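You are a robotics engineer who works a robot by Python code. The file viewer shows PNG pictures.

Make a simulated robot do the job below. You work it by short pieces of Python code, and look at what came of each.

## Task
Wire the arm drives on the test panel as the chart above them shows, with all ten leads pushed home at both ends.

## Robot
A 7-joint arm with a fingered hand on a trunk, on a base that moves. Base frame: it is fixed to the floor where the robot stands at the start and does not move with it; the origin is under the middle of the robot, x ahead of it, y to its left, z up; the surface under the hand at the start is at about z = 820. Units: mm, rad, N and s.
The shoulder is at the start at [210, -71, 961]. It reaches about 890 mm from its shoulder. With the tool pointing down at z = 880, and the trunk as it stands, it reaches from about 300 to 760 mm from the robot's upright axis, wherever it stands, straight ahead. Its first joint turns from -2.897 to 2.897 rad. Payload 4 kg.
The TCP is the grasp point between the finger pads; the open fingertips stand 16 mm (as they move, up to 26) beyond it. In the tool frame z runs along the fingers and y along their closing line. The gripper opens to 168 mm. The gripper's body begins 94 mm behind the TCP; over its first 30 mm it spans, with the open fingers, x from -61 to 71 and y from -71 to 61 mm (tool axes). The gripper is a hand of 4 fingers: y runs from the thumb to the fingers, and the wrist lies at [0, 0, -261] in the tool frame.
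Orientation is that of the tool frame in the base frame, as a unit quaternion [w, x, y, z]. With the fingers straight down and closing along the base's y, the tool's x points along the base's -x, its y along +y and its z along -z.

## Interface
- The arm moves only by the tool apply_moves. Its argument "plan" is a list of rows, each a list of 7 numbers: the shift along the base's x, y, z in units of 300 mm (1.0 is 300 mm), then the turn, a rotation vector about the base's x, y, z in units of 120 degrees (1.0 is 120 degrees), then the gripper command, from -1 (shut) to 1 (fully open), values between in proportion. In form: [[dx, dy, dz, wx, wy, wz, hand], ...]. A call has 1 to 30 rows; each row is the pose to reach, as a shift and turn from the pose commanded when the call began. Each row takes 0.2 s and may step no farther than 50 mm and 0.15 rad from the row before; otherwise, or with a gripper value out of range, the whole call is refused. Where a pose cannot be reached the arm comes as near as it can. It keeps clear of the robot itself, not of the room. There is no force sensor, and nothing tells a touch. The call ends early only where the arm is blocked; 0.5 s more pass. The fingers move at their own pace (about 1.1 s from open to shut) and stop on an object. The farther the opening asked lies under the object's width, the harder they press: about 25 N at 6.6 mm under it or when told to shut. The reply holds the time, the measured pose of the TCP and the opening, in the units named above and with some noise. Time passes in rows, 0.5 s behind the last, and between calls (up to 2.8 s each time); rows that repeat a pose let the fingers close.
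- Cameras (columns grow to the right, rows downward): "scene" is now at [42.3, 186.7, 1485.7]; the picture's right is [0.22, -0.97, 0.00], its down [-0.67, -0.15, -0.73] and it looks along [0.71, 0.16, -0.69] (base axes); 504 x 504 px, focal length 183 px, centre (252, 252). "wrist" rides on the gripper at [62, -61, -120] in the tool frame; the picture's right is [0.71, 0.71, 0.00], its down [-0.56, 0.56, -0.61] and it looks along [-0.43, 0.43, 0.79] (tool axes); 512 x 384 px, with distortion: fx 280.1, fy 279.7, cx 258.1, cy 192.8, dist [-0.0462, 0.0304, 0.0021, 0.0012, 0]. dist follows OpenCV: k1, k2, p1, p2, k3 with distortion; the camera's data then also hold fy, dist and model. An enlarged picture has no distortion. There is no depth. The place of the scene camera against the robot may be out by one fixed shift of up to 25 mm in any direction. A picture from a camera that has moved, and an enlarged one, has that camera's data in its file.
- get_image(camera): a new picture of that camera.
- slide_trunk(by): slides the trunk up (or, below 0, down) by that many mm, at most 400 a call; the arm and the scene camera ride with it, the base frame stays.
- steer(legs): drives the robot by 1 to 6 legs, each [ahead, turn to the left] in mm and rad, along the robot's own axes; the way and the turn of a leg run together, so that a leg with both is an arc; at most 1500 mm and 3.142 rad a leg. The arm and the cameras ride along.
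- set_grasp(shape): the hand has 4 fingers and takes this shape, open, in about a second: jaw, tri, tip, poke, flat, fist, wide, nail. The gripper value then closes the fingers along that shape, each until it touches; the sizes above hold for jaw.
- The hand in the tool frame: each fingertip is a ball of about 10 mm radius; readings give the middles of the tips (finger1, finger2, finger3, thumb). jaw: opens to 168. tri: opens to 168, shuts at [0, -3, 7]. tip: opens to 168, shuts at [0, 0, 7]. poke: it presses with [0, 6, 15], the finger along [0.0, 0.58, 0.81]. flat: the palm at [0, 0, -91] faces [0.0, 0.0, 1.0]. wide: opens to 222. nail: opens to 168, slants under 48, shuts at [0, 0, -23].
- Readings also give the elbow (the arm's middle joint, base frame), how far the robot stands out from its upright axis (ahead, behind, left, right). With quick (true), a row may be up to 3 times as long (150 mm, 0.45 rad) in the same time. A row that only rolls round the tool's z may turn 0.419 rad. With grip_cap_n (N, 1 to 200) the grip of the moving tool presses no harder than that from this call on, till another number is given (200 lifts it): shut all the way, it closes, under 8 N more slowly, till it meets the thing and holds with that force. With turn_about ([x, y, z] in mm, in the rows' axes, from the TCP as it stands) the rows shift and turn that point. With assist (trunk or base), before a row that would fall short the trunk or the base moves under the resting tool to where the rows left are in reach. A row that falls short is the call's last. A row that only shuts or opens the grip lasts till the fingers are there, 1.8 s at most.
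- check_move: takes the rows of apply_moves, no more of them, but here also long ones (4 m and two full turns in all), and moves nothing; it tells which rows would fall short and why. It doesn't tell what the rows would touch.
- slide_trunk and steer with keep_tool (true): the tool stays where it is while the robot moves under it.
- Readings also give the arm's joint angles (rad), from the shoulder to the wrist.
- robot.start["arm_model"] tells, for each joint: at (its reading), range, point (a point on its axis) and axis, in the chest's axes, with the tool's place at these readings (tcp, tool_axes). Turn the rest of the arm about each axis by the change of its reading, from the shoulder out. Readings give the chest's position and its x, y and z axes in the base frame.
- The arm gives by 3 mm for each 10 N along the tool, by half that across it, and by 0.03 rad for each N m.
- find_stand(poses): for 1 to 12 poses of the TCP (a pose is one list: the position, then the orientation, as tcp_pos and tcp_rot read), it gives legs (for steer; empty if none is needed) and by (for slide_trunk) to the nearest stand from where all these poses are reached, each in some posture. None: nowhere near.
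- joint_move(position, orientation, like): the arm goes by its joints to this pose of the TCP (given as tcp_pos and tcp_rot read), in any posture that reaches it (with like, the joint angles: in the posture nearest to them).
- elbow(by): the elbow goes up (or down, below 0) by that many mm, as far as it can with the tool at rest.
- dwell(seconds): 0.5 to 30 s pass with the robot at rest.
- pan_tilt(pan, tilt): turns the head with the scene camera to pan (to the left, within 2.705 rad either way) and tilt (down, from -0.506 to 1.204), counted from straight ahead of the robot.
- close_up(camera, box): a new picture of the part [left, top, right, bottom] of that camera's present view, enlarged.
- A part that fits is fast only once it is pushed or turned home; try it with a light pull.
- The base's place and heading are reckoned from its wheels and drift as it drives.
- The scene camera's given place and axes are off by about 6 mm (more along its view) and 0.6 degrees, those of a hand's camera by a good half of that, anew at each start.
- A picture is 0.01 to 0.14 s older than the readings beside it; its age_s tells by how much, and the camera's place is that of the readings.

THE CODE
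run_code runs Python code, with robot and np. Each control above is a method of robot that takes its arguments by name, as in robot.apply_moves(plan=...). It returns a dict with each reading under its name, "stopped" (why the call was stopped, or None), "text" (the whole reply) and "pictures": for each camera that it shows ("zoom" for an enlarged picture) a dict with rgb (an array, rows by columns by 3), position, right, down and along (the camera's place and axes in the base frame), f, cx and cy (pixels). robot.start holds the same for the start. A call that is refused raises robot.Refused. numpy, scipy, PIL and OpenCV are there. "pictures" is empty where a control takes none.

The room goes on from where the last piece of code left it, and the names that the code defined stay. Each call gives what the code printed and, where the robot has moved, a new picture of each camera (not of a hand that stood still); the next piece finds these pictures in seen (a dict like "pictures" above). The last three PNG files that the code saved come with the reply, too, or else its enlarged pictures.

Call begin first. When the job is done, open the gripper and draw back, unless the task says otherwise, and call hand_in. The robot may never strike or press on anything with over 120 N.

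Request:
begin()

```text
The code runs in /workdir/runs/start0.
time: 0.0
tcp_pos: [421.2, 246.3, 988.4]
tcp_rot: [0.0, 0.0, 1.0, 0.0]
opening: 168.4
shape: jaw
fingertips: [[92.7, -0.1, 7.1], [-0.6, 92.7, 7.4], [-93.1, -0.4, 7.4], [0.0, -92.8, 6.8]]
joint angles: [0.443, -1.422, 0.227, 1.606, 0.0, 1.309, -0.592]
elbow: [263.0, 8.3, 1288.1]
trunk travel left (down, up): [-525.0, 65.0]
robot x, y, heading: [-1.7, 3.3, 0.002]
stands out: [527.0, 255.0, 349.0, 267.0]
chest position: [-0.4, -1.1, 1041.3]
chest axes: [[1.0, 0.0, 0.0], [0.0, 1.0, -0.0001], [0.0, 0.0001, 1.0]]
head pan, tilt: [0.225, 0.757]
at 0 s; pictures: scene, wrist
```

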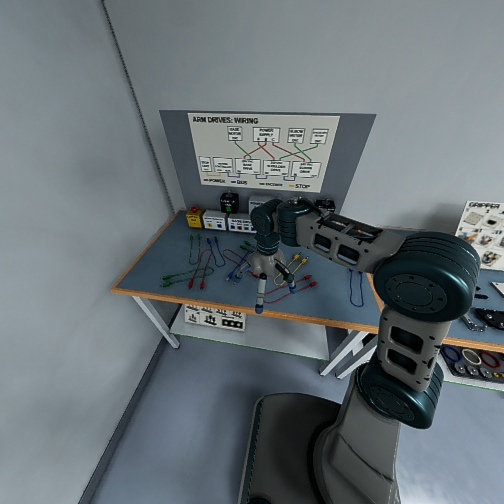

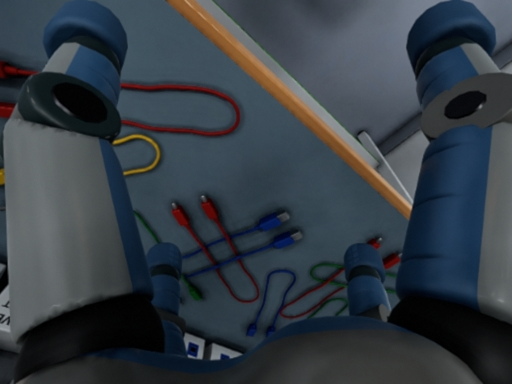

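```python
import numpy as np, cv2, json
from PIL import Image
print({k:(v if k!='pictures' else None) for k,v in robot.start.items()})
r=robot.close_up(camera="scene", box=[180,105,350,205])
print(r['text'])
p=r['pictures']['zoom']
print({k:(v if k!='rgb' else v.shape) for k,v in p.items()})
```

```text
{'stopped': None, 'text': 'time: 0.0\ntcp_pos: [421.2, 246.3, 988.4]\ntcp_rot: [0.0, 0.0, 1.0, 0.0]\nopening: 168.4\nshape: jaw\nfingertips: [[92.7, -0.1, 7.1], [-0.6, 92.7, 7.4], [-93.1, -0.4, 7.4], [0.0, -92.8, 6.8]]\njoint angles: [0.443, -1.422, 0.227, 1.606, 0.0, 1.309, -0.592]\nelbow: [263.0, 8.3, 1288.1]\ntrunk travel left (down, up): [-525.0, 65.0]\nrobot x, y, heading: [-1.7, 3.3, 0.002]\nstands out: [527.0, 255.0, 349.0, 267.0]\nchest position: [-0.4, -1.1, 1041.3]\nchest axes: [[1.0, 0.0, 0.0], [0.0, 1.0, -0.0001], [0.0, 0.0001, 1.0]]\nhead pan, tilt: [0.225, 0.757]', 'time': 0.0, 'tcp_pos': [421.2, 246.3, 988.4], 'tcp_rot': [0.0, 0.0, 1.0, 0.0], 'opening': 168.4, 'shape': 'jaw', 'fingertips': [[92.7, -0.1, 7.1], [-0.6, 92.7, 7.4], [-93.1, -0.4, 7.4], [0.0, -92.8, 6.8]], 'joint angles': [0.443, -1.422, 0.227, 1.606, 0.0, 1.309, -0.592], 'elbow': [263.0, 8.3, 1288.1], 'trunk travel left (down, up)': [-525.0, 65.0], 'robot x, y, heading': [-1.7, 3.3, 0.002], 'stands out': [527.0, 255.0, 349.0, 267.0], 'chest position': [-0.4, -1.1, 1041.3], 'chest axes': [[1.0, 0.0, 0.0], [0.0, 1.0, -0.0001], [0.0, 0.0001, 1.0]], 'head pan, tilt': [0.225, 0.757], 'pictures': None, 'arm_model': {'at': [0.44296, -1.42279, 0.22777, 1.60518, 0.00035, 1.30865, -0.59132], 'range': [[-2.86234, 2.86234], [-2.35619, 2.35619], [-1.46608, 2.05949], [0.03491, 2.56563], [-1.46608, 1.46608], [-2.00713, 2.00713], [-3.00197, 3.00197]], 'point': [[60.0, -0.1, -159.7], [210.0, -71.2, -79.7], [210.0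, -71.2, 0.1], [262.5, 7.0, 247.5], [381.5, 184.4, 227.4], [421.8, 244.4, 208.0], [421.8, 244.4, 138.0]], 'axis': [[0.0, 0.0001, -1.0], [0.0, 0.0001, -1.0], [-0.8304, 0.5572, 0.0], [-0.8304, 0.5572, 0.0], [-0.1443, -0.215, -0.9659], [-0.8302, 0.5574, 0.0], [0.0001, 0.0001, -1.0]], 'slides': [False, False, False, False, False, False, False], 'tcp': [421.8, 244.4, -52.8], 'tool_axes': [[-1.0, 0.0, -0.0001], [0.0, 1.0, 0.0001], [0.0001, 0.0001, -1.0]]}}
2.97 times; it has an f, cx and cy of its own
{'position': array([  42.3,  186.7, 1485.7]), 'right': array([ 2.241e-01, -9.746e-01,  1.000e-04]), 'down': array([-0.6696, -0.154 , -0.7265]), 'along': array([ 0.7081,  0.1627, -0.6871]), 'f': 543.3, 'cx': 213.5, 'cy': 539.6, 'age_s': 0.038, 'rgb': (504, 504, 3)}
at 0 s; pictures: 002_zoom.png
```

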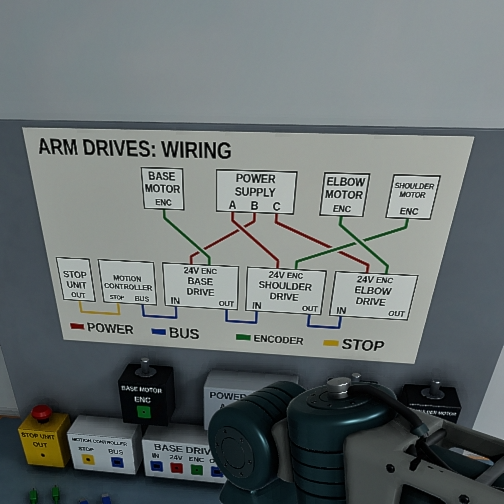

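```python
r=robot.close_up(camera="scene", box=[195,120,280,195])
Image.fromarray(r['pictures']['zoom']['rgb']).resize((1008,1008),Image.LANCZOS).save('a.png')
r=robot.close_up(camera="scene", box=[250,120,335,195])
Image.fromarray(r['pictures']['zoom']['rgb']).resize((1008,1008),Image.LANCZOS).save('b.png')
r=robot.close_up(camera="scene", box=[150,185,270,305])
Image.fromarray(r['pictures']['zoom']['rgb']).resize((1008,1008),Image.LANCZOS).save('c.png')
```

```text
at 0 s; pictures: a.png, b.png, c.png
```

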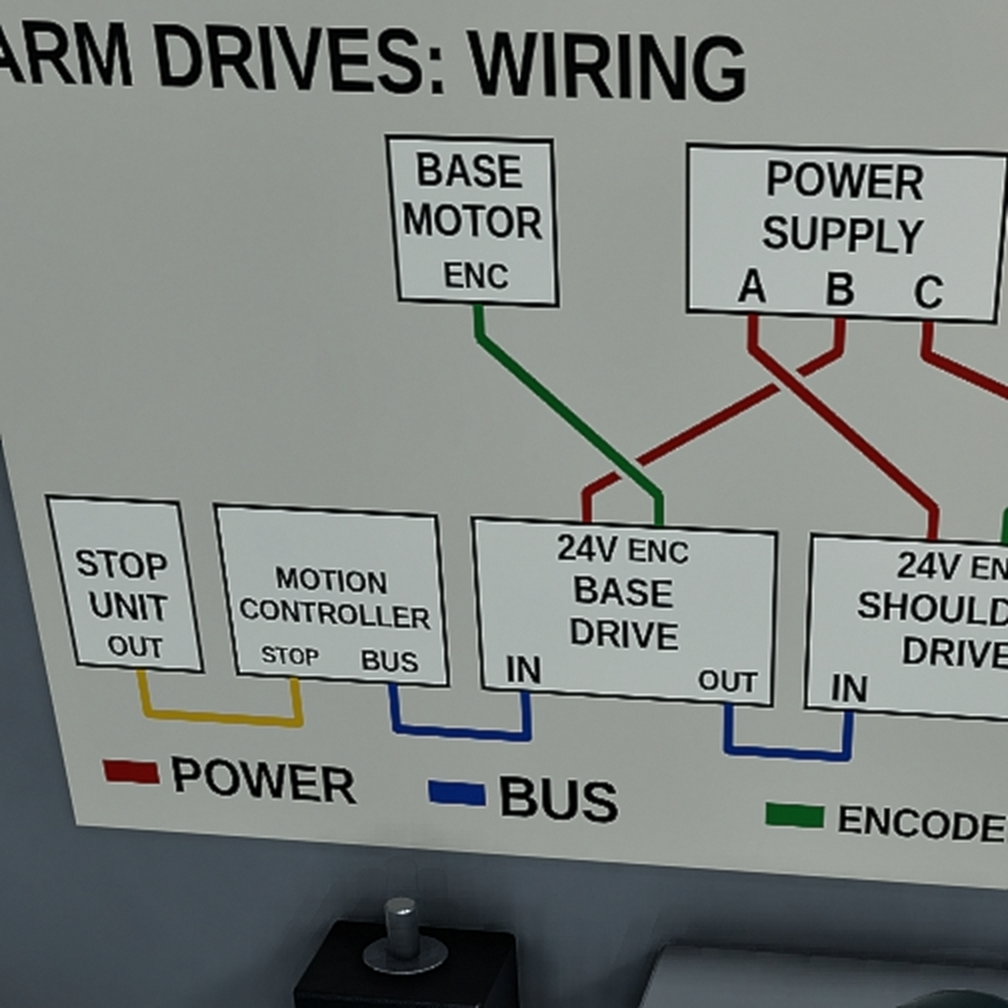

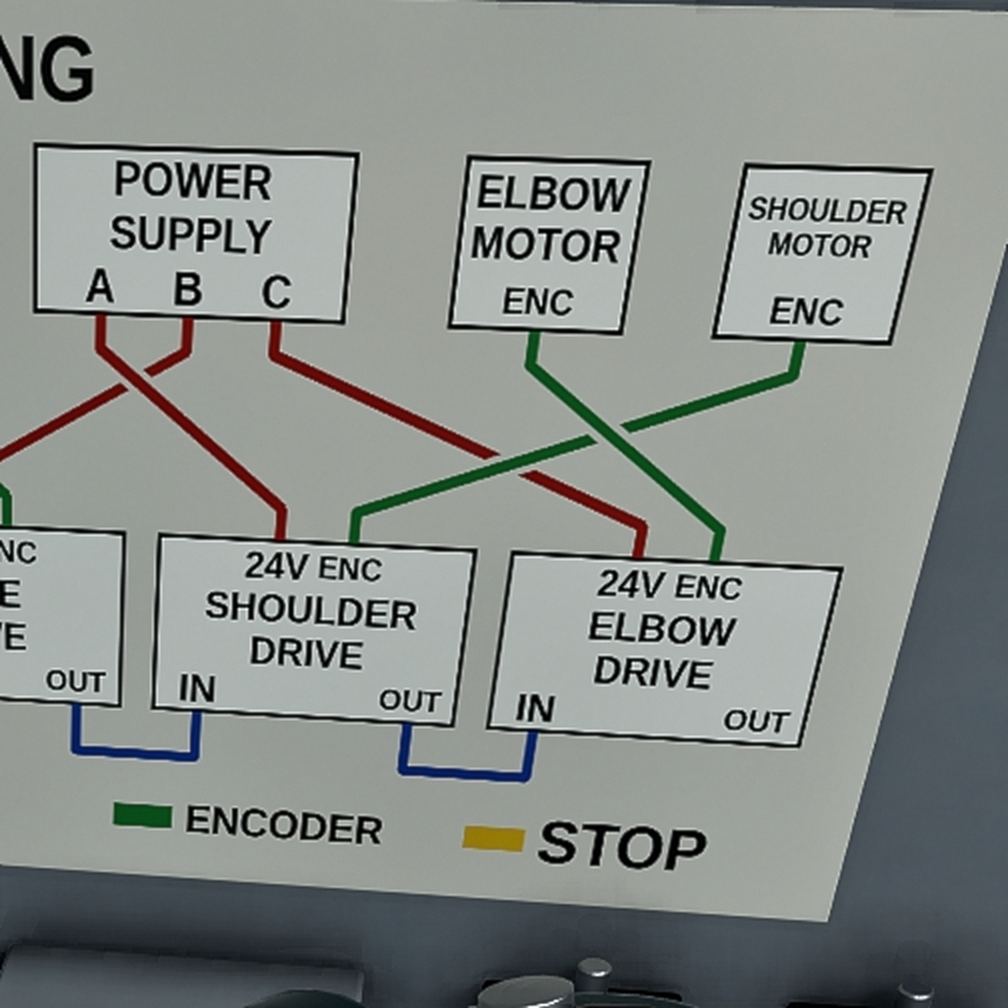

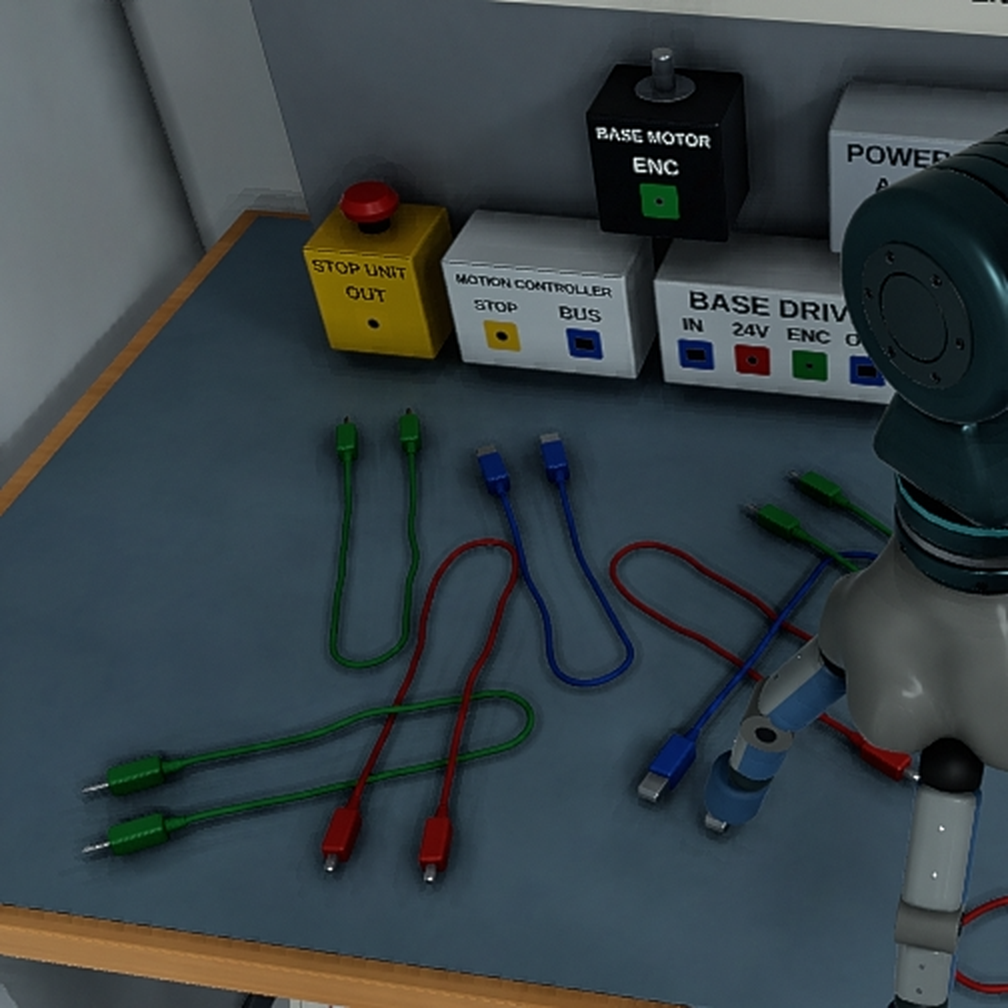

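```python
from scipy.spatial.transform import Rotation as Rot
import pickle, os
np.set_printoptions(precision=2, suppress=True, linewidth=160)
def q2R(q): return Rot.from_quat([q[1],q[2],q[3],q[0]]).as_matrix()
def R2q(R):
    q=Rot.from_matrix(R).as_quat(); return [float(q[3]),float(q[0]),float(q[1]),float(q[2])]
def ray(p,u,v):
    if 'dist' in p and p['dist'] is not None:
        K=np.array([[p['f'],0,p['cx']],[0,p.get('fy',p['f']),p['cy']],[0,0,1.]])
        xy=cv2.undistortPoints(np.array([[[u,v]]],float),K,np.array(p['dist'],float))[0,0]
    else: xy=[(u-p['cx'])/p['f'],(v-p['cy'])/p['f']]
    d=np.array(p['along'])+xy[0]*np.array(p['right'])+xy[1]*np.array(p['down'])
    return np.array(p['position'],float),d/np.linalg.norm(d)
def hit(p,u,v,axis=2,val=820.):
    o,d=ray(p,u,v); t=(val-o[axis])/d[axis]; return o+t*d
def proj(p,X):
    X=np.atleast_2d(X)-np.array(p['position'])
    x=X@np.array(p['right']); y=X@np.array(p['down']); z=X@np.array(p['along'])
    x=x/z;y=y/z
    if 'dist' in p and p['dist'] is not None:
        k1,k2,p1,p2,k3=p['dist']; r2=x*x+y*y; rad=1+k1*r2+k2*r2*r2+k3*r2**3
        x,y=x*rad+2*p1*x*y+p2*(r2+2*x*x), y*rad+p1*(r2+2*y*y)+2*p2*x*y
    return np.stack([p['cx']+p['f']*x,p['cy']+p.get('fy',p['f'])*y],1).squeeze()
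p=robot.start['pictures']['scene']
print({k:(v if k!='rgb' else v.shape) for k,v in robot.start['pictures']['wrist'].items()})
for nm,uv in dict(fl=(112,290),fr=(378,331),bl=(179,210),stopbox=(189,228),g=(163,285),blue=(355,305)).items(): print(nm,hit(p,*uv))
r=robot.check_move(plan=[[-0.3,-1.9,0.3,0,0,0,1]])
print(r['text'])
```

```text
{'position': array([ 360. ,  184. , 1108.8]), 'right': array([-0.71,  0.71, -0.  ]), 'down': array([0.56, 0.56, 0.61]), 'along': array([ 0.43,  0.43, -0.79]), 'f': 280.1, 'cx': 258.1, 'cy': 192.8, 'fy': 279.7, 'dist': array([-0.05,  0.03,  0.  ,  0.  ,  0.  ]), 'model': 'radial', 'age_s': 0.028, 'rgb': (384, 512, 3)}
fl [358.48 882.33 820.  ]
fr [ 423.95 -195.3   820.  ]
bl [1029.9   936.51  820.  ]
stopbox [850.59 769.26 820.  ]
g [431.8  681.84 820.  ]
blue [ 517.43 -132.19  820.  ]
every row is in reach
fingertips at the last pose, as now bent (base frame): [[239.0, -325.0, 1071.0], [332.0, -232.0, 1071.0], [425.0, -325.0, 1071.0], [332.0, -418.0, 1071.0]]
at 0 s; pictures: scene, wrist
```

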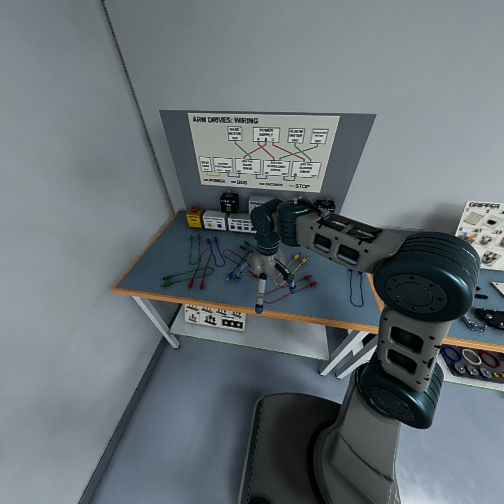

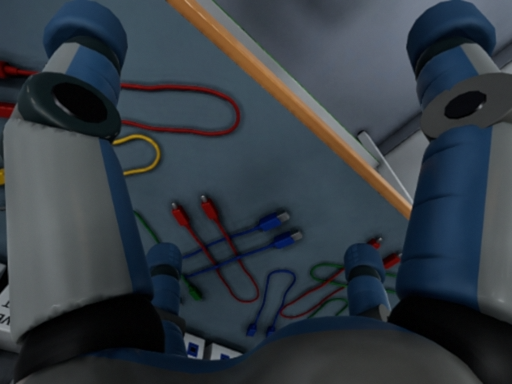

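```python
class S: pass
st=S()
st.pos=np.array(robot.start['tcp_pos']); st.R=q2R(robot.start['tcp_rot']); st.g=1.0; st.last=robot.start
def rows_for(wps, step=40., astep=0.13):
    # wps: list of (pos,R,g[,step])
    rows=[]; p0,R0,g0=st.pos.copy(),st.R.copy(),st.g
    for w in wps:
        p1=np.array(w[0],float) if w[0] is not None else p0; R1=w[1] if w[1] is not None else R0; g1=w[2] if w[2] is not None else g0
        s=w[3] if len(w)>3 else step
        rv=Rot.from_matrix(R1@R0.T).as_rotvec()
        n=max(1,int(np.ceil(np.linalg.norm(p1-p0)/s-1e-6)),int(np.ceil(np.linalg.norm(rv)/astep-1e-6)))
        for i in range(1,n+1):
            rows.append((p0+(p1-p0)*i/n, Rot.from_rotvec(rv*i/n).as_matrix()@R0, g1))
        p0,R0,g0=p1,R1,g1
    return rows
def enc(rows):
    return [[*map(float,(p-st.pos)/300.),*map(float,Rot.from_matrix(R@st.R.T).as_rotvec()/np.radians(120)),float(g)] for p,R,g in rows]
def run_rows(rows,**kw):
    r=None
    while rows:
        ch,rows=rows[:30],rows[30:]
        r=robot.apply_moves(plan=enc(ch),**kw); st.last=r
        if r['stopped']:
            print('STOPPED:',r['stopped']); print(r['text'])
            st.pos=np.array(r['tcp_pos']); st.R=q2R(r['tcp_rot']); st.g=ch[-1][2]
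            return r
        st.pos,st.R,st.g=ch[-1][0].copy(),ch[-1][1].copy(),ch[-1][2]
    return r
def path(wps,step=40.,astep=0.13,**kw): return run_rows(rows_for(wps,step,astep),**kw)
def goto(pos=None,R=None,g=None,step=40.,astep=0.13,**kw): return path([(pos,R,g)],step,astep,**kw)
def rep(r=None):
    r=r or st.last
    Rm=q2R(r['tcp_rot'])
    print('t',r['time'],'tcp',r['tcp_pos'],'err',np.array(r['tcp_pos'])-st.pos,'rerr(deg)',np.degrees(Rot.from_matrix(Rm@st.R.T).as_rotvec()),'open',r['opening'],'q',r['joint angles'],'elbow',r['elbow'])
def sync(r):
    st.last=r; st.pos=np.array(r['tcp_pos']); st.R=q2R(r['tcp_rot'])
def zoom(cam,box,name=None,size=1008):
    r=robot.close_up(camera=cam,box=[int(b) for b in box]); p=r['pictures']['zoom']
    if name:
        im=Image.fromarray(p['rgb']); s=size/im.width
        im.resize((size,int(round(im.height*s))),Image.LANCZOS).save(name); p['scale']=s
    return p
r=goto([380,-400,1078]); rep()
```

```text
t 4.0 tcp [381.8, -401.9, 1078.0] err [ 1.8 -1.9  0. ] rerr(deg) [0.11 0.11 0.  ] open 168.4 q [1.443, -0.778, 0.246, 1.267, 0.014, 1.632, -2.251] elbow [158.2, -223.5, 1288.2]
at 4 s; pictures: scene, wrist
```

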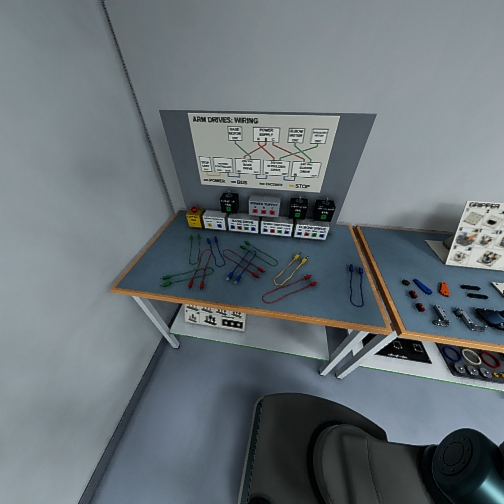

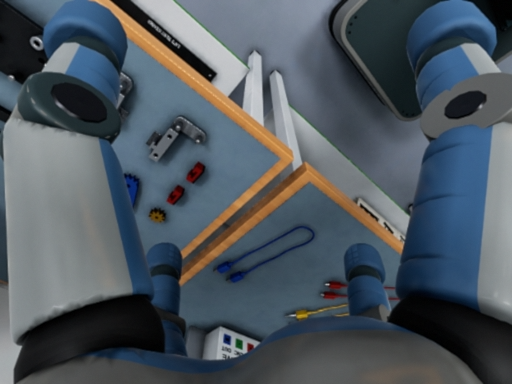

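```python
zA=zoom('scene',[180,175,264,259],'a.png')
zB=zoom('scene',[255,175,339,259],'b.png')
zC=zoom('scene',[150,150,380,380],'c.png')
print({k:(v if k!='rgb' else v.shape) for k,v in zA.items()})
```

```text
{'position': array([  42.6,  187. , 1485.6]), 'right': array([ 0.22, -0.97,  0.  ]), 'down': array([-0.67, -0.15, -0.73]), 'along': array([ 0.71,  0.16, -0.69]), 'f': 1099.5, 'cx': 432.0, 'cy': 462.0, 'age_s': 0.04, 'rgb': (504, 504, 3), 'scale': 2.0}
at 4 s; pictures: a.png, b.png, c.png
```

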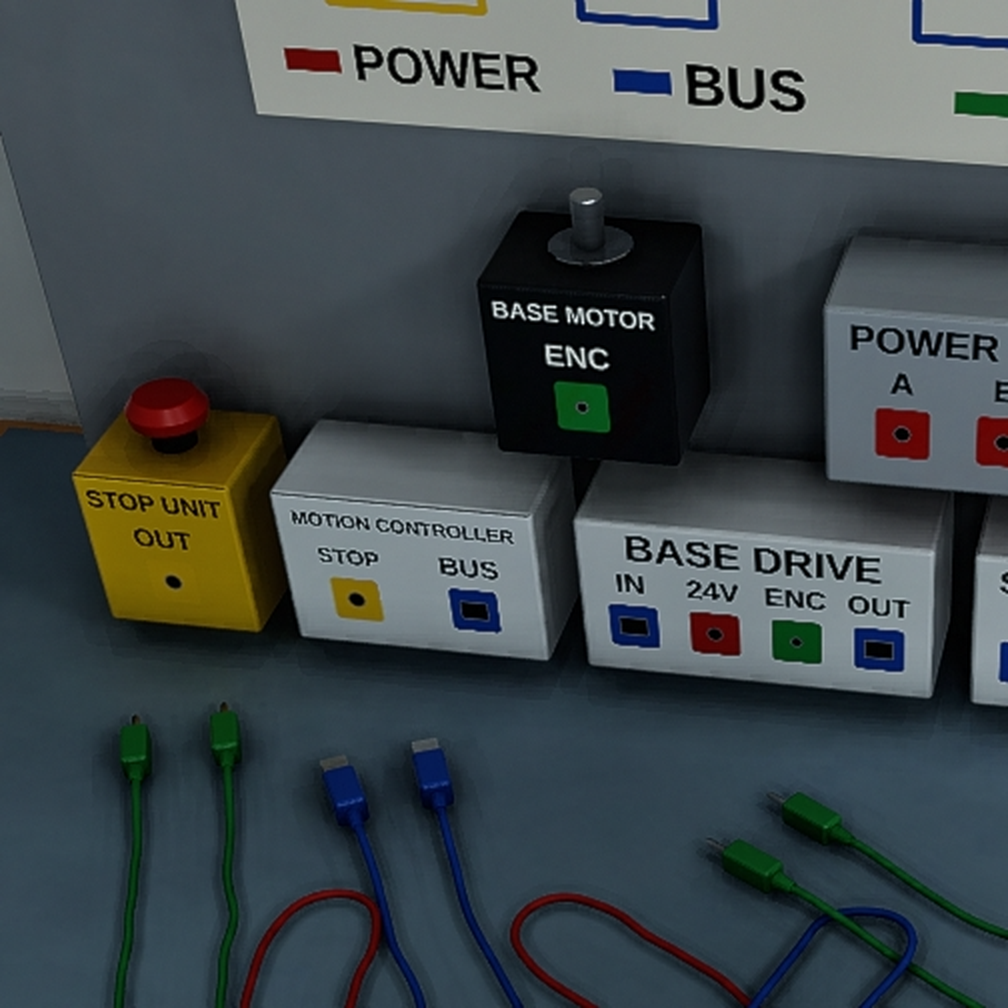

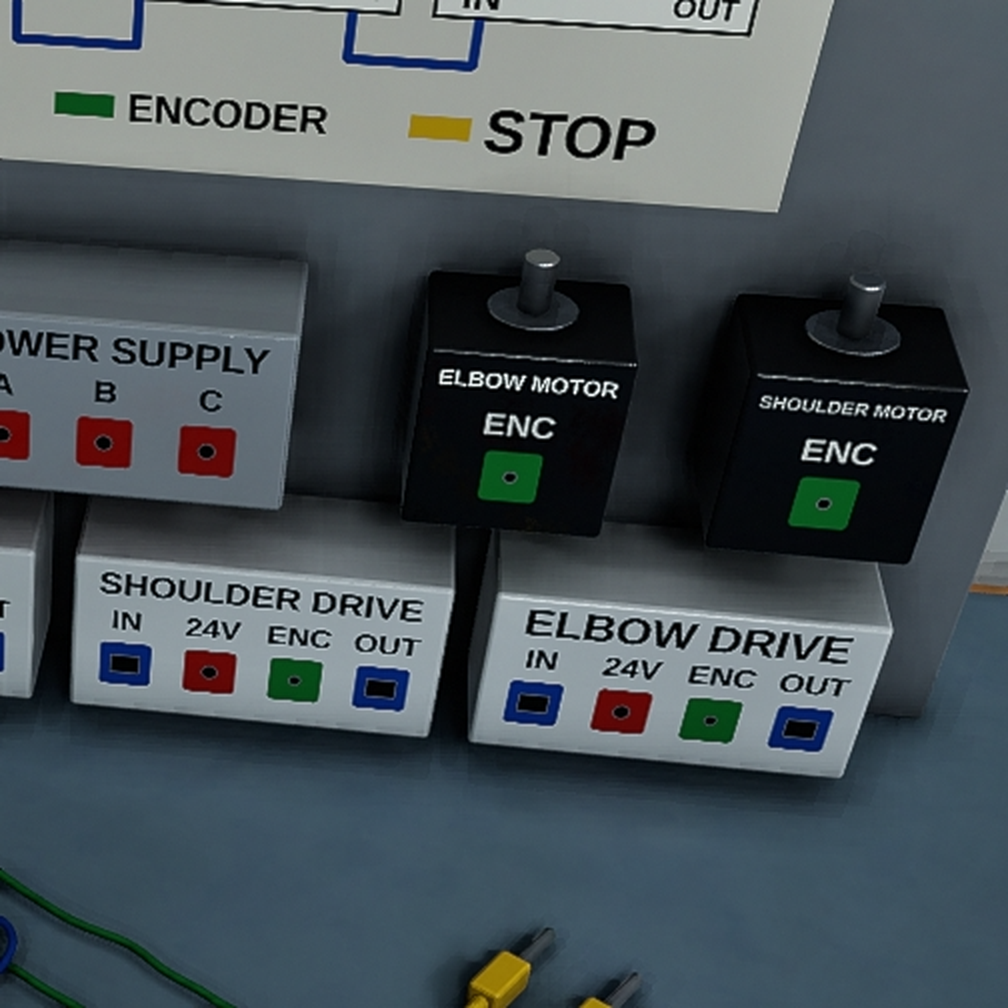

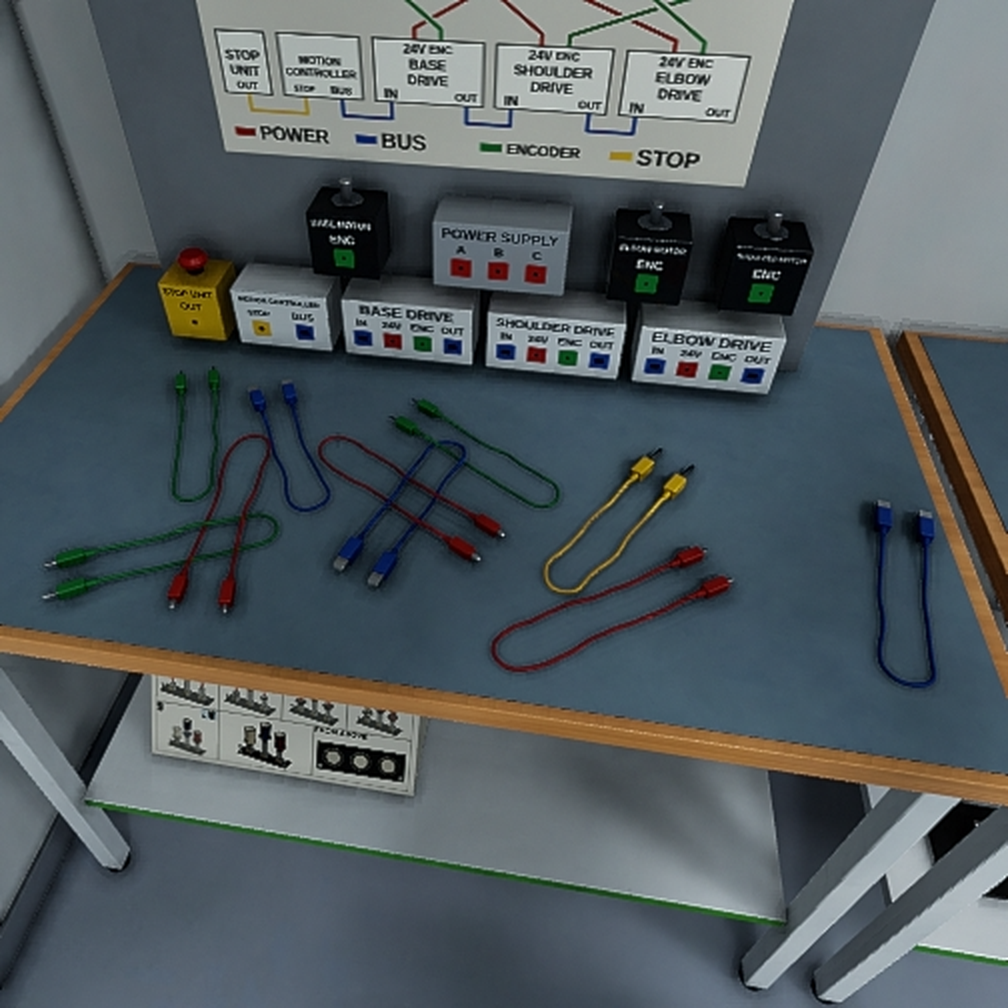

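```python
def ortho(pics,xr,yr,z=824.,res=1.0):
    xs=np.arange(xr[1],xr[0],-res); ys=np.arange(yr[1],yr[0],-res)
    X,Y=np.meshgrid(xs,ys,indexing='ij')
    P=np.stack([X.ravel(),Y.ravel(),np.full(X.size,z)],1)
    out=np.zeros((len(xs),len(ys),3),np.uint8)
    for p in pics:
        uv=proj(p,P).reshape(len(xs),len(ys),2).astype(np.float32)
        h,w=p['rgb'].shape[:2]
        m=(uv[...,0]>=0)&(uv[...,0]<=w-1)&(uv[...,1]>=0)&(uv[...,1]<=h-1)
        im=cv2.remap(p['rgb'],uv[...,0],uv[...,1],cv2.INTER_CUBIC)
        out[m]=im[m]
    return out
def grid(out,xr,yr,res,stp=50):
    out=out.copy()
    for x in range(int(np.ceil(xr[0]/stp)*stp),int(xr[1]),stp):
        r=int((xr[1]-x)/res); cv2.line(out,(0,r),(8,r),(255,255,255),1); cv2.putText(out,str(x),(10,r+4),0,0.4,(255,255,255),1)
        for y in range(int(np.ceil(yr[0]/stp)*stp),int(yr[1]),stp):
            c=int((yr[1]-y)/res); cv2.circle(out,(c,r),1,(255,255,255),-1)
    for y in range(int(np.ceil(yr[0]/stp)*stp),int(yr[1]),stp):
        c=int((yr[1]-y)/res); cv2.putText(out,str(y),(c-12,12),0,0.4,(255,255,255),1)
    return out
pics=[zoom('scene',[x,y,x+84,y+84]) for y in (205,245) for x in (150,225,300)]
xr=(380,900);yr=(-220,800)
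o=ortho(pics,xr,yr,824,0.7)
Image.fromarray(grid(np.clip(o*1.4,0,255).astype(np.uint8),xr,yr,0.7)).save('a.png')
Image.fromarray(pics[3]['rgb']).resize((1008,1008),Image.LANCZOS).save('b.png')
Image.fromarray(pics[4]['rgb']).resize((1008,1008),Image.LANCZOS).save('c.png')
```

```text
at 4 s; pictures: a.png, b.png, c.png
```

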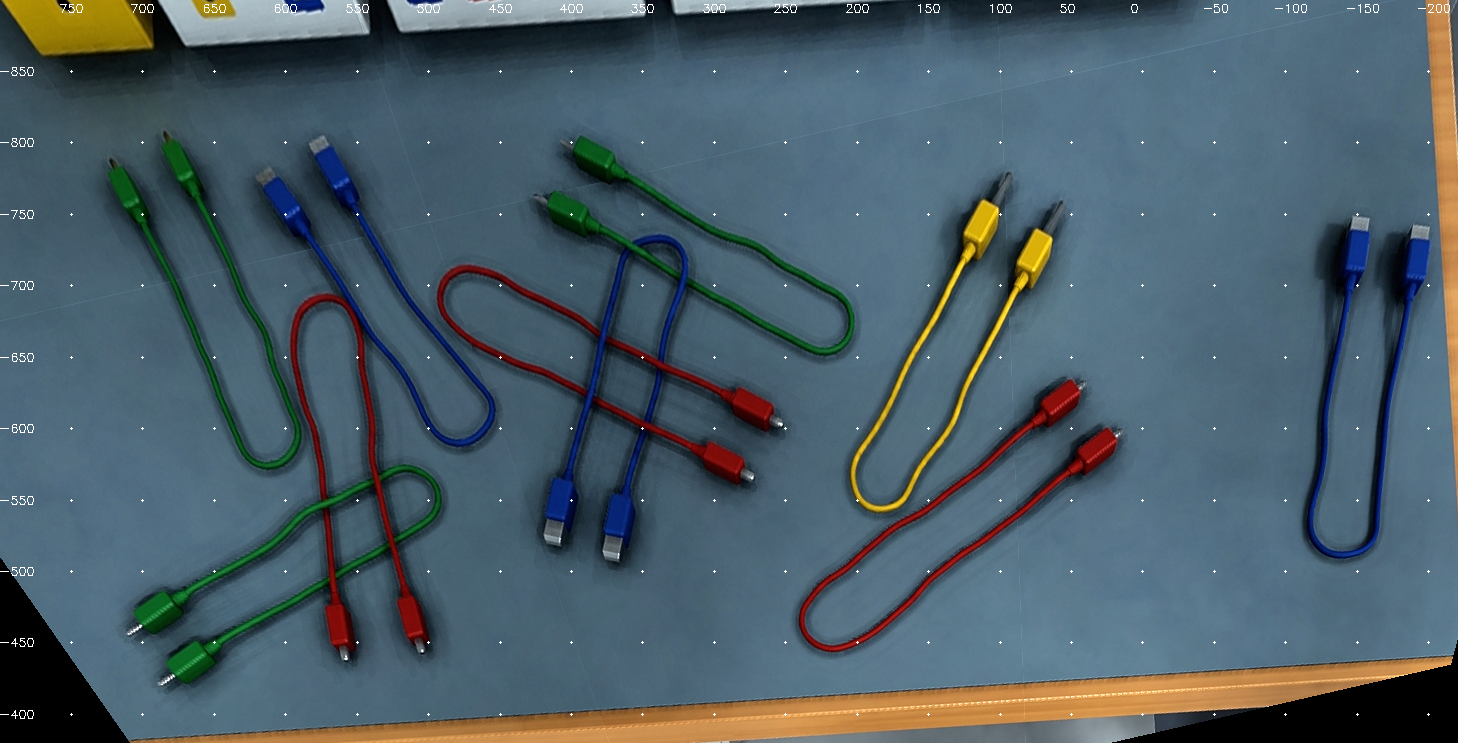

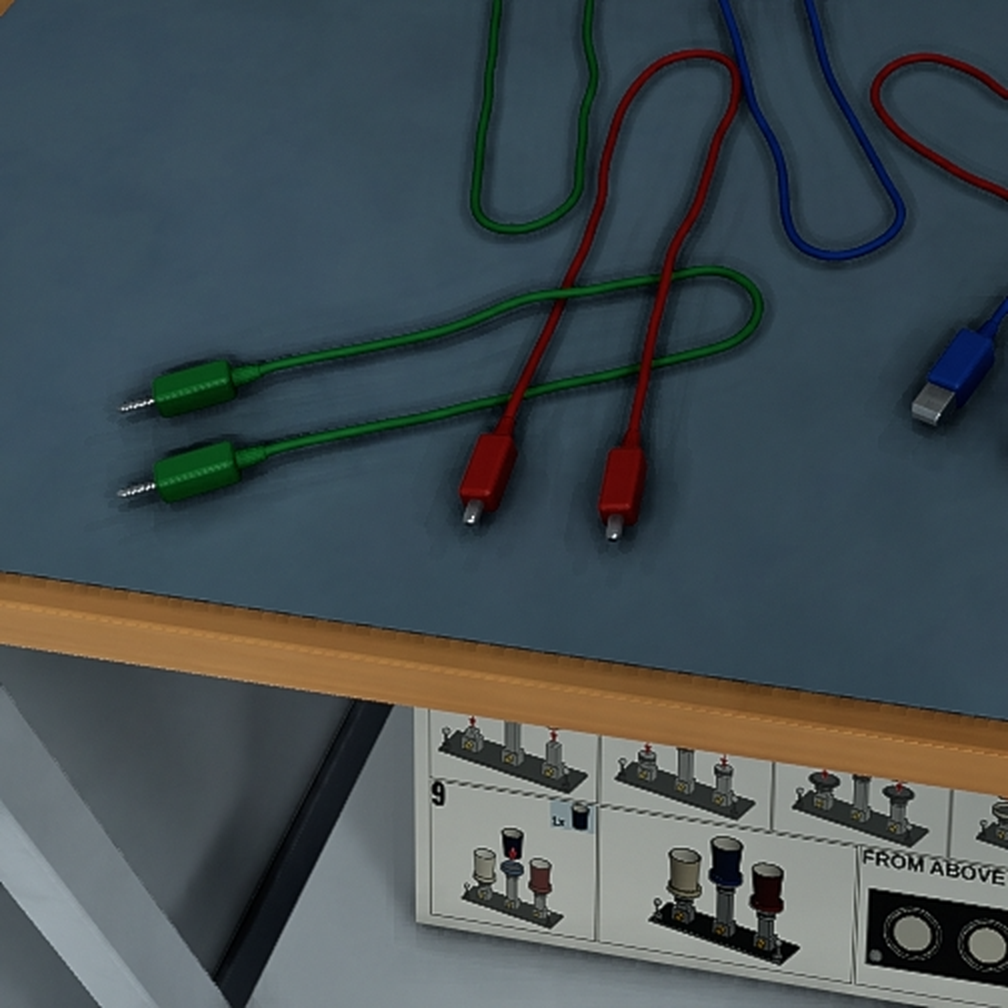

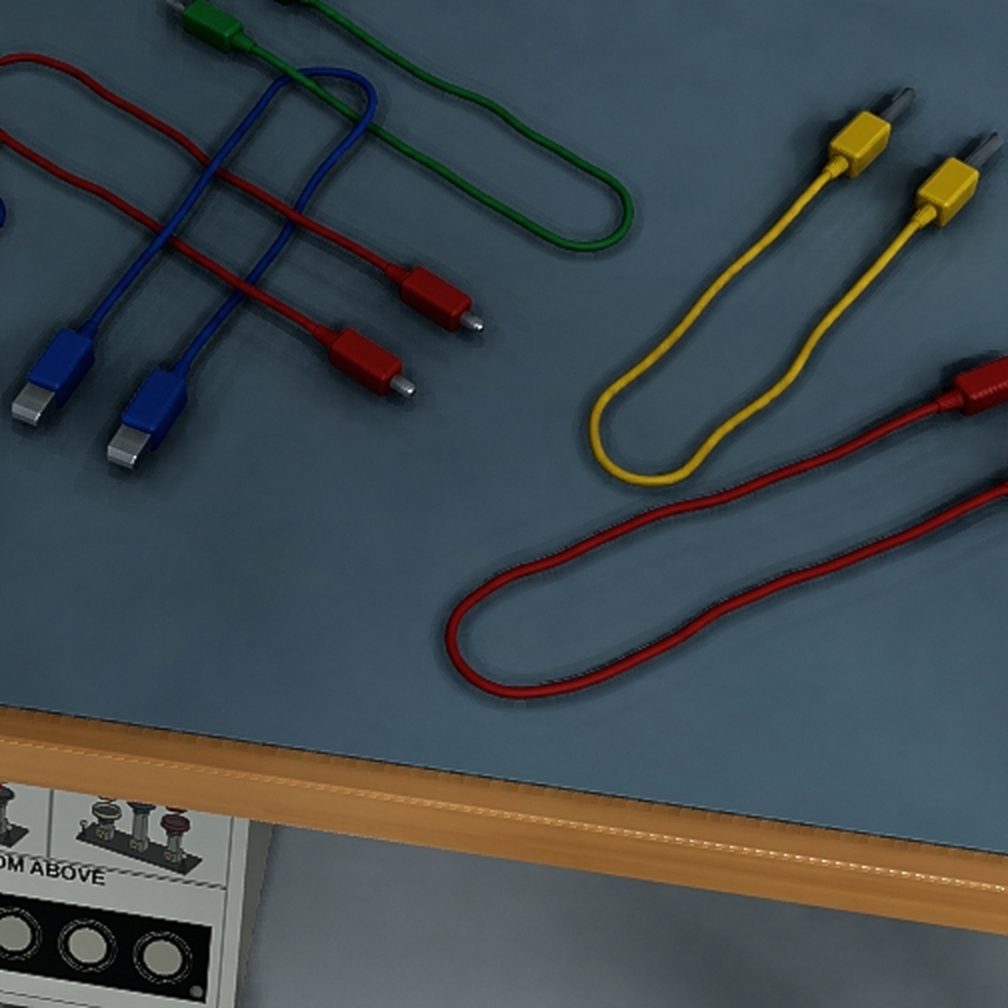

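```python
for shp in ['tri','tip','nail']:
    r=robot.set_grasp(shape=shp); print(shp,r['opening'],r['fingertips'])
    for g in [0,-0.5,-0.7,-0.85,-1]:
        st.g=1
        r=goto(None,None,g); print('  ',g,r['opening'],r['fingertips'])
        if g==-0.85: Image.fromarray(r['pictures']['wrist']['rgb']).save(shp+'.png') if r['pictures'] else Image.fromarray(robot.get_image(camera='wrist')['pictures']['wrist']['rgb']).save(shp+'.png')
print(r['text'])
```

```text
tri 168.4 [[92.7, -0.1, 7.1], [-0.6, 92.7, 7.4], [-93.1, -0.4, 7.4], [0.0, -92.8, 6.8]]
   0 83.1 [[50.0, -0.4, 7.3], [-0.7, 50.7, 6.5], [-51.0, 0.8, 7.2], [0.8, -51.0, 5.9]]
   -0.5 39.9 [[27.3, -0.3, 6.3], [-0.4, 26.7, 6.2], [-26.9, 0.6, 5.2], [-0.1, -29.5, 5.8]]
   -0.7 24.9 [[20.2, -1.1, 4.9], [0.1, 20.2, 6.0], [-20.2, 0.2, 5.1], [-0.1, -21.4, 6.8]]
   -0.85 14.2 [[10.2, 0.2, 3.7], [-0.3, 9.8, 4.0], [-9.6, 0.5, 2.9], [0.2, -10.4, 3.9]]
   -1 0.1 [[10.0, 0.6, 7.7], [0.0, 8.5, 7.0], [-9.8, -0.5, 8.0], [0.3, -9.3, 8.6]]
tip 168.2 [[116.4, -0.2, -6.8], [0.5, 84.1, 11.3], [-115.8, 0.3, -5.9], [-0.3, -89.9, 9.1]]
   0 82.5 [[124.2, -0.1, -13.2], [-0.3, 50.6, 7.0], [-124.0, 0.2, -13.2], [-0.6, -50.3, 6.8]]
   -0.5 40.6 [[124.6, -0.1, -12.1], [0.4, 30.1, 6.7], [-124.0, 0.2, -13.2], [0.2, -29.6, 7.3]]
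   -0.7 25.4 [[123.2, 0.0, -12.9], [0.6, 20.5, 6.8], [-124.2, 0.8, -12.2], [0.0, -21.0, 5.9]]
   -0.85 13.1 [[122.7, 0.2, -10.7], [-0.9, 9.0, 3.9], [-122.9, -0.3, -11.1], [0.1, -12.4, 4.7]]
   -1 0.2 [[119.0, -0.1, -8.7], [0.8, 6.1, 5.8], [-119.4, 0.0, -7.2], [-0.6, -6.4, 6.3]]
nail 166.8 [[123.8, -0.2, -11.5], [-0.3, 82.9, 9.8], [-123.4, 0.3, -12.3], [0.4, -84.7, 10.9]]
   0 83.4 [[123.8, 0.1, -13.3], [0.0, 51.9, 7.3], [-124.1, 0.6, -13.1], [0.3, -51.9, 6.7]]
   -0.5 41.7 [[123.8, 0.1, -13.3], [0.7, 31.0, -23.2], [-124.1, 0.6, -13.1], [0.6, -29.9, -22.7]]
   -0.7 24.8 [[121.5, -0.8, -11.4], [1.0, 18.4, -25.8], [-121.5, 0.0, -10.7], [0.8, -19.2, -25.5]]
   -0.85 12.1 [[122.7, -0.1, -12.3], [0.4, 14.2, -25.4], [-121.5, 0.0, -10.7], [-0.3, -14.5, -24.5]]
   -1 0.0 [[122.7, -0.1, -12.3], [-0.1, 7.0, -23.3], [-122.8, -0.2, -12.5], [0.0, -6.7, -22.9]]
time: 28.6
tcp_pos: [381.6, -402.0, 1077.9]
tcp_rot: [0.0, 0.0, 1.0, 0.0]
opening: 0.0
shape: nail
fingertips: [[122.7, -0.1, -12.3], [-0.1, 7.0, -23.3], [-122.8, -0.2, -12.5], [0.0, -6.7, -22.9]]
joint angles: [1.445, -0.777, 0.243, 1.271, -0.003, 1.628, -2.236]
elbow: [157.3, -223.8, 1287.4]
joints allow a turn about the tool's z of: [5.585, -0.698]
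trunk travel left (down, up): [-525.0, 65.0]
robot x, y, heading: [-1.7, 3.3, 0.002]
stands out: [517.0, 255.0, 267.0, 485.0]
chest position: [-0.4, -1.3, 1041.2]
chest axes: [[1.0, 0.0, 0.0], [0.0, 1.0, 0.0001], [0.0, -0.0001, 1.0]]
head pan, tilt: [0.225, 0.757]
at 29 s; pictures: scene, wrist, tri.png, tip.png, nail.png
```

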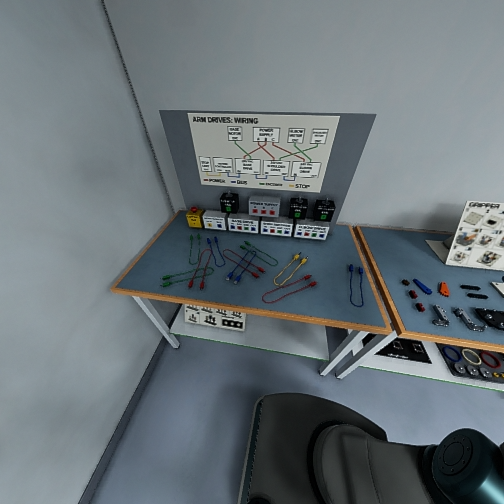

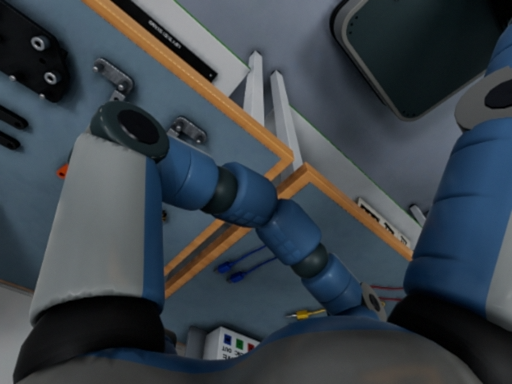

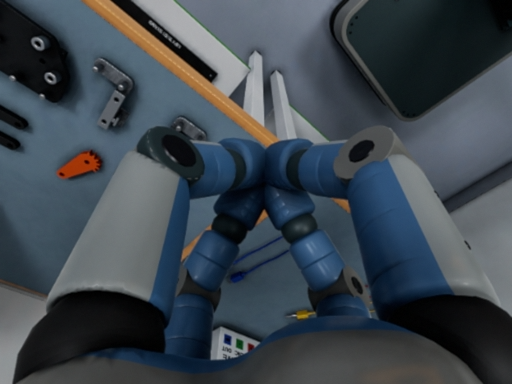

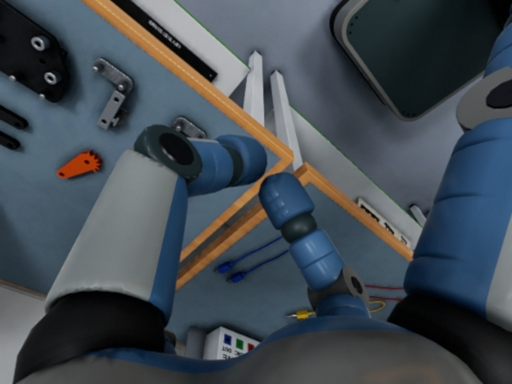

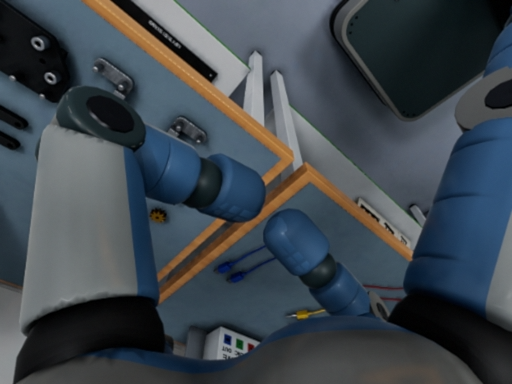

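```python
def Rzx(z,x):
    z=np.array(z,float); z/=np.linalg.norm(z); x=np.array(x,float); x=x-z*(x@z); x/=np.linalg.norm(x); return np.stack([x,np.cross(z,x),z],1)
def chk(wps):
    rows=rows_for(wps,step=60,astep=0.2)
    if len(rows)>30: rows=[rows[int(round(i))] for i in np.linspace(0,len(rows)-1,30)]
    r=robot.check_move(plan=enc(rows)); return r['text']
r=robot.set_grasp(shape='jaw'); st.g=1
R0=Rzx([0,0,-1],[-1,0,0])
R1=Rzx([0,1,0],[-0.7,0,0.7])
print(chk([([420,0,1150],R0,1),([400,250,1150],R1,1)]))
```

```text
would fall short: row 10, 11, 12, 13, 14, 15, 16 (row 10: joint 6 at its end (1 is at the shoulder); short by 15.0 mm and 0.105 rad; another posture of the arm reaches the last pose; with assist the robot looks for a place from which the rows are in reach)
fingertips at the last pose, as now bent (base frame): [[333.0, 254.0, 1217.0], [463.0, 257.0, 1212.0], [467.0, 254.0, 1083.0], [337.0, 256.0, 1086.0]]
at 30 s; pictures: scene, wrist
```

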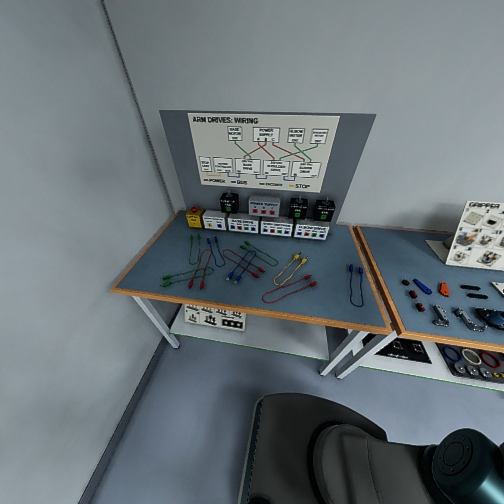

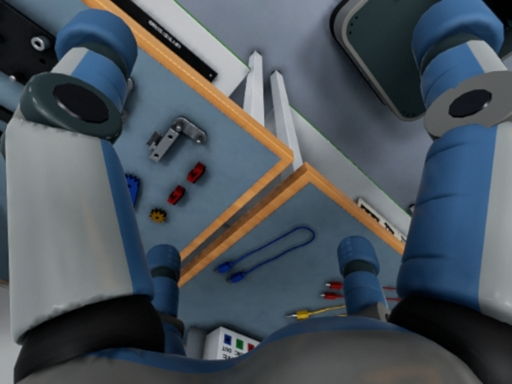

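```python
from scipy.optimize import least_squares
AM=robot.start['arm_model']
Q0=np.array(AM['at']); QR=np.array(AM['range']); AP=np.array(AM['point']); AA=np.array(AM['axis']); AA/=np.linalg.norm(AA,axis=1)[:,None]
T0=np.array(AM['tcp']); TA=np.array(AM['tool_axes']).T
def fk(q,chest=None,cR=None,pts=False):
    R=np.eye(3); t=np.zeros(3); P=[]
    for i in range(7):
        P.append(R@AP[i]+t)
        Ri=Rot.from_rotvec(AA[i]*(q[i]-Q0[i])).as_matrix()
        t=R@(AP[i]-Ri@AP[i])+t; R=R@Ri
    chest=np.array(st.last['chest position']) if chest is None else chest
    cR=np.array(st.last['chest axes']).T if cR is None else cR
    p=cR@(R@T0+t)+chest; Rt=cR@R@TA
    if pts: return p,Rt,(np.array(P)@cR.T+chest)
    return p,Rt
p_,R_,P_=fk(st.last['joint angles'],pts=True); print(p_,st.last['tcp_pos']); print(R_); print(P_)
def ik(p,R,q0,chest=None,cR=None,wreg=0.5,qref=None):
    qref=q0 if qref is None else qref
    def f(q):
        a,b=fk(q,chest,cR)
        return np.r_[a-p,200*Rot.from_matrix(b@R.T).as_rotvec(),wreg*(q-qref)]
    s=least_squares(f,np.clip(q0,QR[:,0]+0.051,QR[:,1]-0.051),bounds=(QR[:,0]+0.05,QR[:,1]-0.05),max_nfev=100)
    return s.x,np.linalg.norm(s.fun[:6])
rng=np.random.default_rng(0)
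for tgt in ([400,250,1150],[400,200,1080],[450,250,1250]):
  for k in range(5):
    q,e=ik(np.array(tgt),R1,np.array(st.last['joint angles'])+rng.normal(0,0.7,7)*(k>0))
    print(tgt,q,round(e,2),fk(q,pts=True)[2][3])
```

```text
[ 380.27 -402.43 1078.47] [381.6, -402.0, 1077.9]
[[-1. -0. -0.]
 [-0.  1.  0.]
 [ 0.  0. -1.]]
[[  59.6    -1.38  881.5 ]
 [  80.49 -166.07  961.47]
 [  80.5  -166.09 1041.27]
 [ 157.4  -226.83 1287.19]
 [ 321.61 -356.37 1335.04]
 [ 380.4  -402.48 1339.27]
 [ 380.36 -402.46 1269.27]]
[400, 250, 1150] [ 1.19 -2.12  0.74  0.08  1.42  1.96 -1.08] 169.09 [ 242.02    6.95 1211.59]
[400, 250, 1150] [ 1.53  0.68 -1.42  1.16 -0.6  -1.96 -2.95] 170.72 [ 218.39   35.46 1117.22]
[400, 250, 1150] [ 1.19 -2.12  0.74  0.08  1.42  1.96 -1.08] 169.09 [ 242.02    6.95 1211.59]
[400, 250, 1150] [-0.66  1.63  0.76  2.52 -1.42  0.98 -0.99] 167.3 [ 307.06  -72.06 1205.82]
[400, 250, 1150] [-0.05 -2.31 -1.42  2.52  1.2   0.49  0.3 ] 85.74 [ 404.92 -171.98 1117.17]
[400, 200, 1080] [-0.39 -0.16 -0.34  1.57  1.42  1.96 -1.57] 241.58 [ 168.23   34.5  1300.78]
[400, 200, 1080] [-0.49  1.91  0.35  2.52  0.68  1.96 -2.95] 214.32 [ 225.05  -44.5  1275.47]
[400, 200, 1080] [ 2.39  0.69 -1.42  0.08  1.42 -0.15 -2.13] 76.17 [ 191.1  -100.45 1117.19]
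[400, 200, 1080] [ 1.04  1.38 -1.42  0.08 -1.42  1.96  0.41] 416.47 [ 334.79   23.17 1117.21]
[400, 200, 1080] [-0.49  1.91  0.35  2.52  0.68  1.96 -2.95] 214.32 [ 225.05  -44.5  1275.47]
[450, 250, 1250] [ 0.75 -1.67  0.54  0.08  1.42  1.96 -0.97] 138.79 [ 282.24   16.62 1247.35]
[450, 250, 1250] [ 1.2  -1.41  0.35  1.48 -1.37 -0.05  0.52] 0.01 [ 242.22 -129.99 1274.93]
[450, 250, 1250] [-0.54  1.98  0.44  2.52  0.64  1.96 -2.95] 351.15 [ 220.14  -59.95 1262.74]
[450, 250, 1250] [-0.19 -2.31 -1.42  2.    1.42  0.52 -0.21] 56.05 [ 425.34 -122.13 1117.18]
[450, 250, 1250] [ 0.97 -1.14  0.21  1.69 -1.41 -0.06  0.45] 0.0 [ 243.12 -122.4  1289.95]
at 30 s; pictures: none, as the robot has not moved
```

```python
R1=Rzx([0.15,1,0],[-0.5,0,0.87])
q,e=ik(np.array([450,230,1250.]),R1,np.array([ 1.2,-1.41,0.35,1.48,-1.3,-0.05,0.52])); print(q,e)
r=robot.joint_move(position=[450,230,1250],orientation=R2q(R1),like=list(map(float,q))); print(r['text']); sync(r)
st.pos=np.array([450,230,1250.]); st.R=R1
r=goto(None,None,-1); r=robot.dwell(seconds=1)
sc=robot.get_image(camera='scene')['pictures']['scene']
c=proj(sc,st.pos-st.R[:,2]*50); print(c)
zj=zoom('scene',[c[0]-45,c[1]-45,c[0]+45,c[1]+45],'a.png')
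```

```text
[ 1.3  -1.5   0.22  1.67 -1.24 -0.11  0.75] 0.0008087656952516605
Traceback (most recent call last):
  File "code10", line 4, in <module>
    r=robot.joint_move(position=[450,230,1250],orientation=R2q(R1),like=list(map(float,q))); print(r['text']); sync(r)
Refused: it found no way there; nothing moved
at 30 s; pictures: scene, wrist
```

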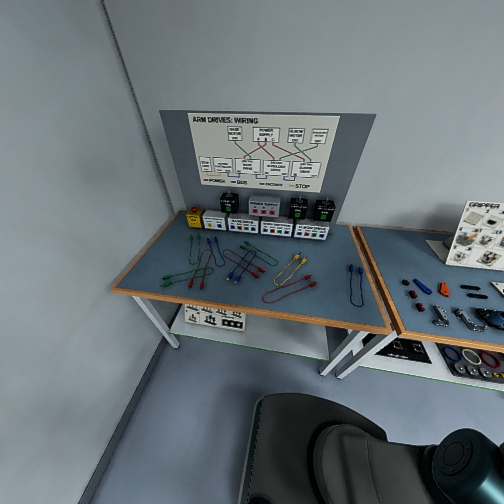

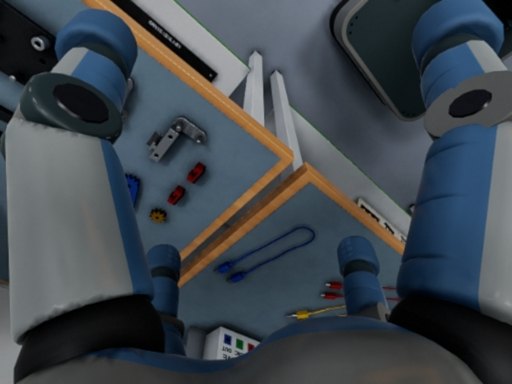

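```python
Ra=Rzx([1,0,-0.5],[0,0,-1])
print(Ra)
R1=Rzx([0.35,1,0.0],[0.5,0,-0.87])
print(chk([([650,-150,1170],Ra,1),([520,230,1250],R1,1)]))
```

```text
[[-0.45  0.    0.89]
 [ 0.    1.    0.  ]
 [-0.89  0.   -0.45]]
would fall short: row 5, 6, 7, 8, 9, 10, 11, 12, 13, 14, 15 (row 5: joint 4, 7 at its end (1 is at the shoulder); short by 50.0 mm and 0.157 rad; another posture of the arm reaches the last pose; with assist the robot looks for a place from which the rows are in reach)
fingertips at the last pose, as now bent (base frame): [[565.0, 219.0, 1166.0], [451.0, 262.0, 1208.0], [480.0, 249.0, 1332.0], [598.0, 210.0, 1293.0]]
at 30 s; pictures: scene, wrist
```

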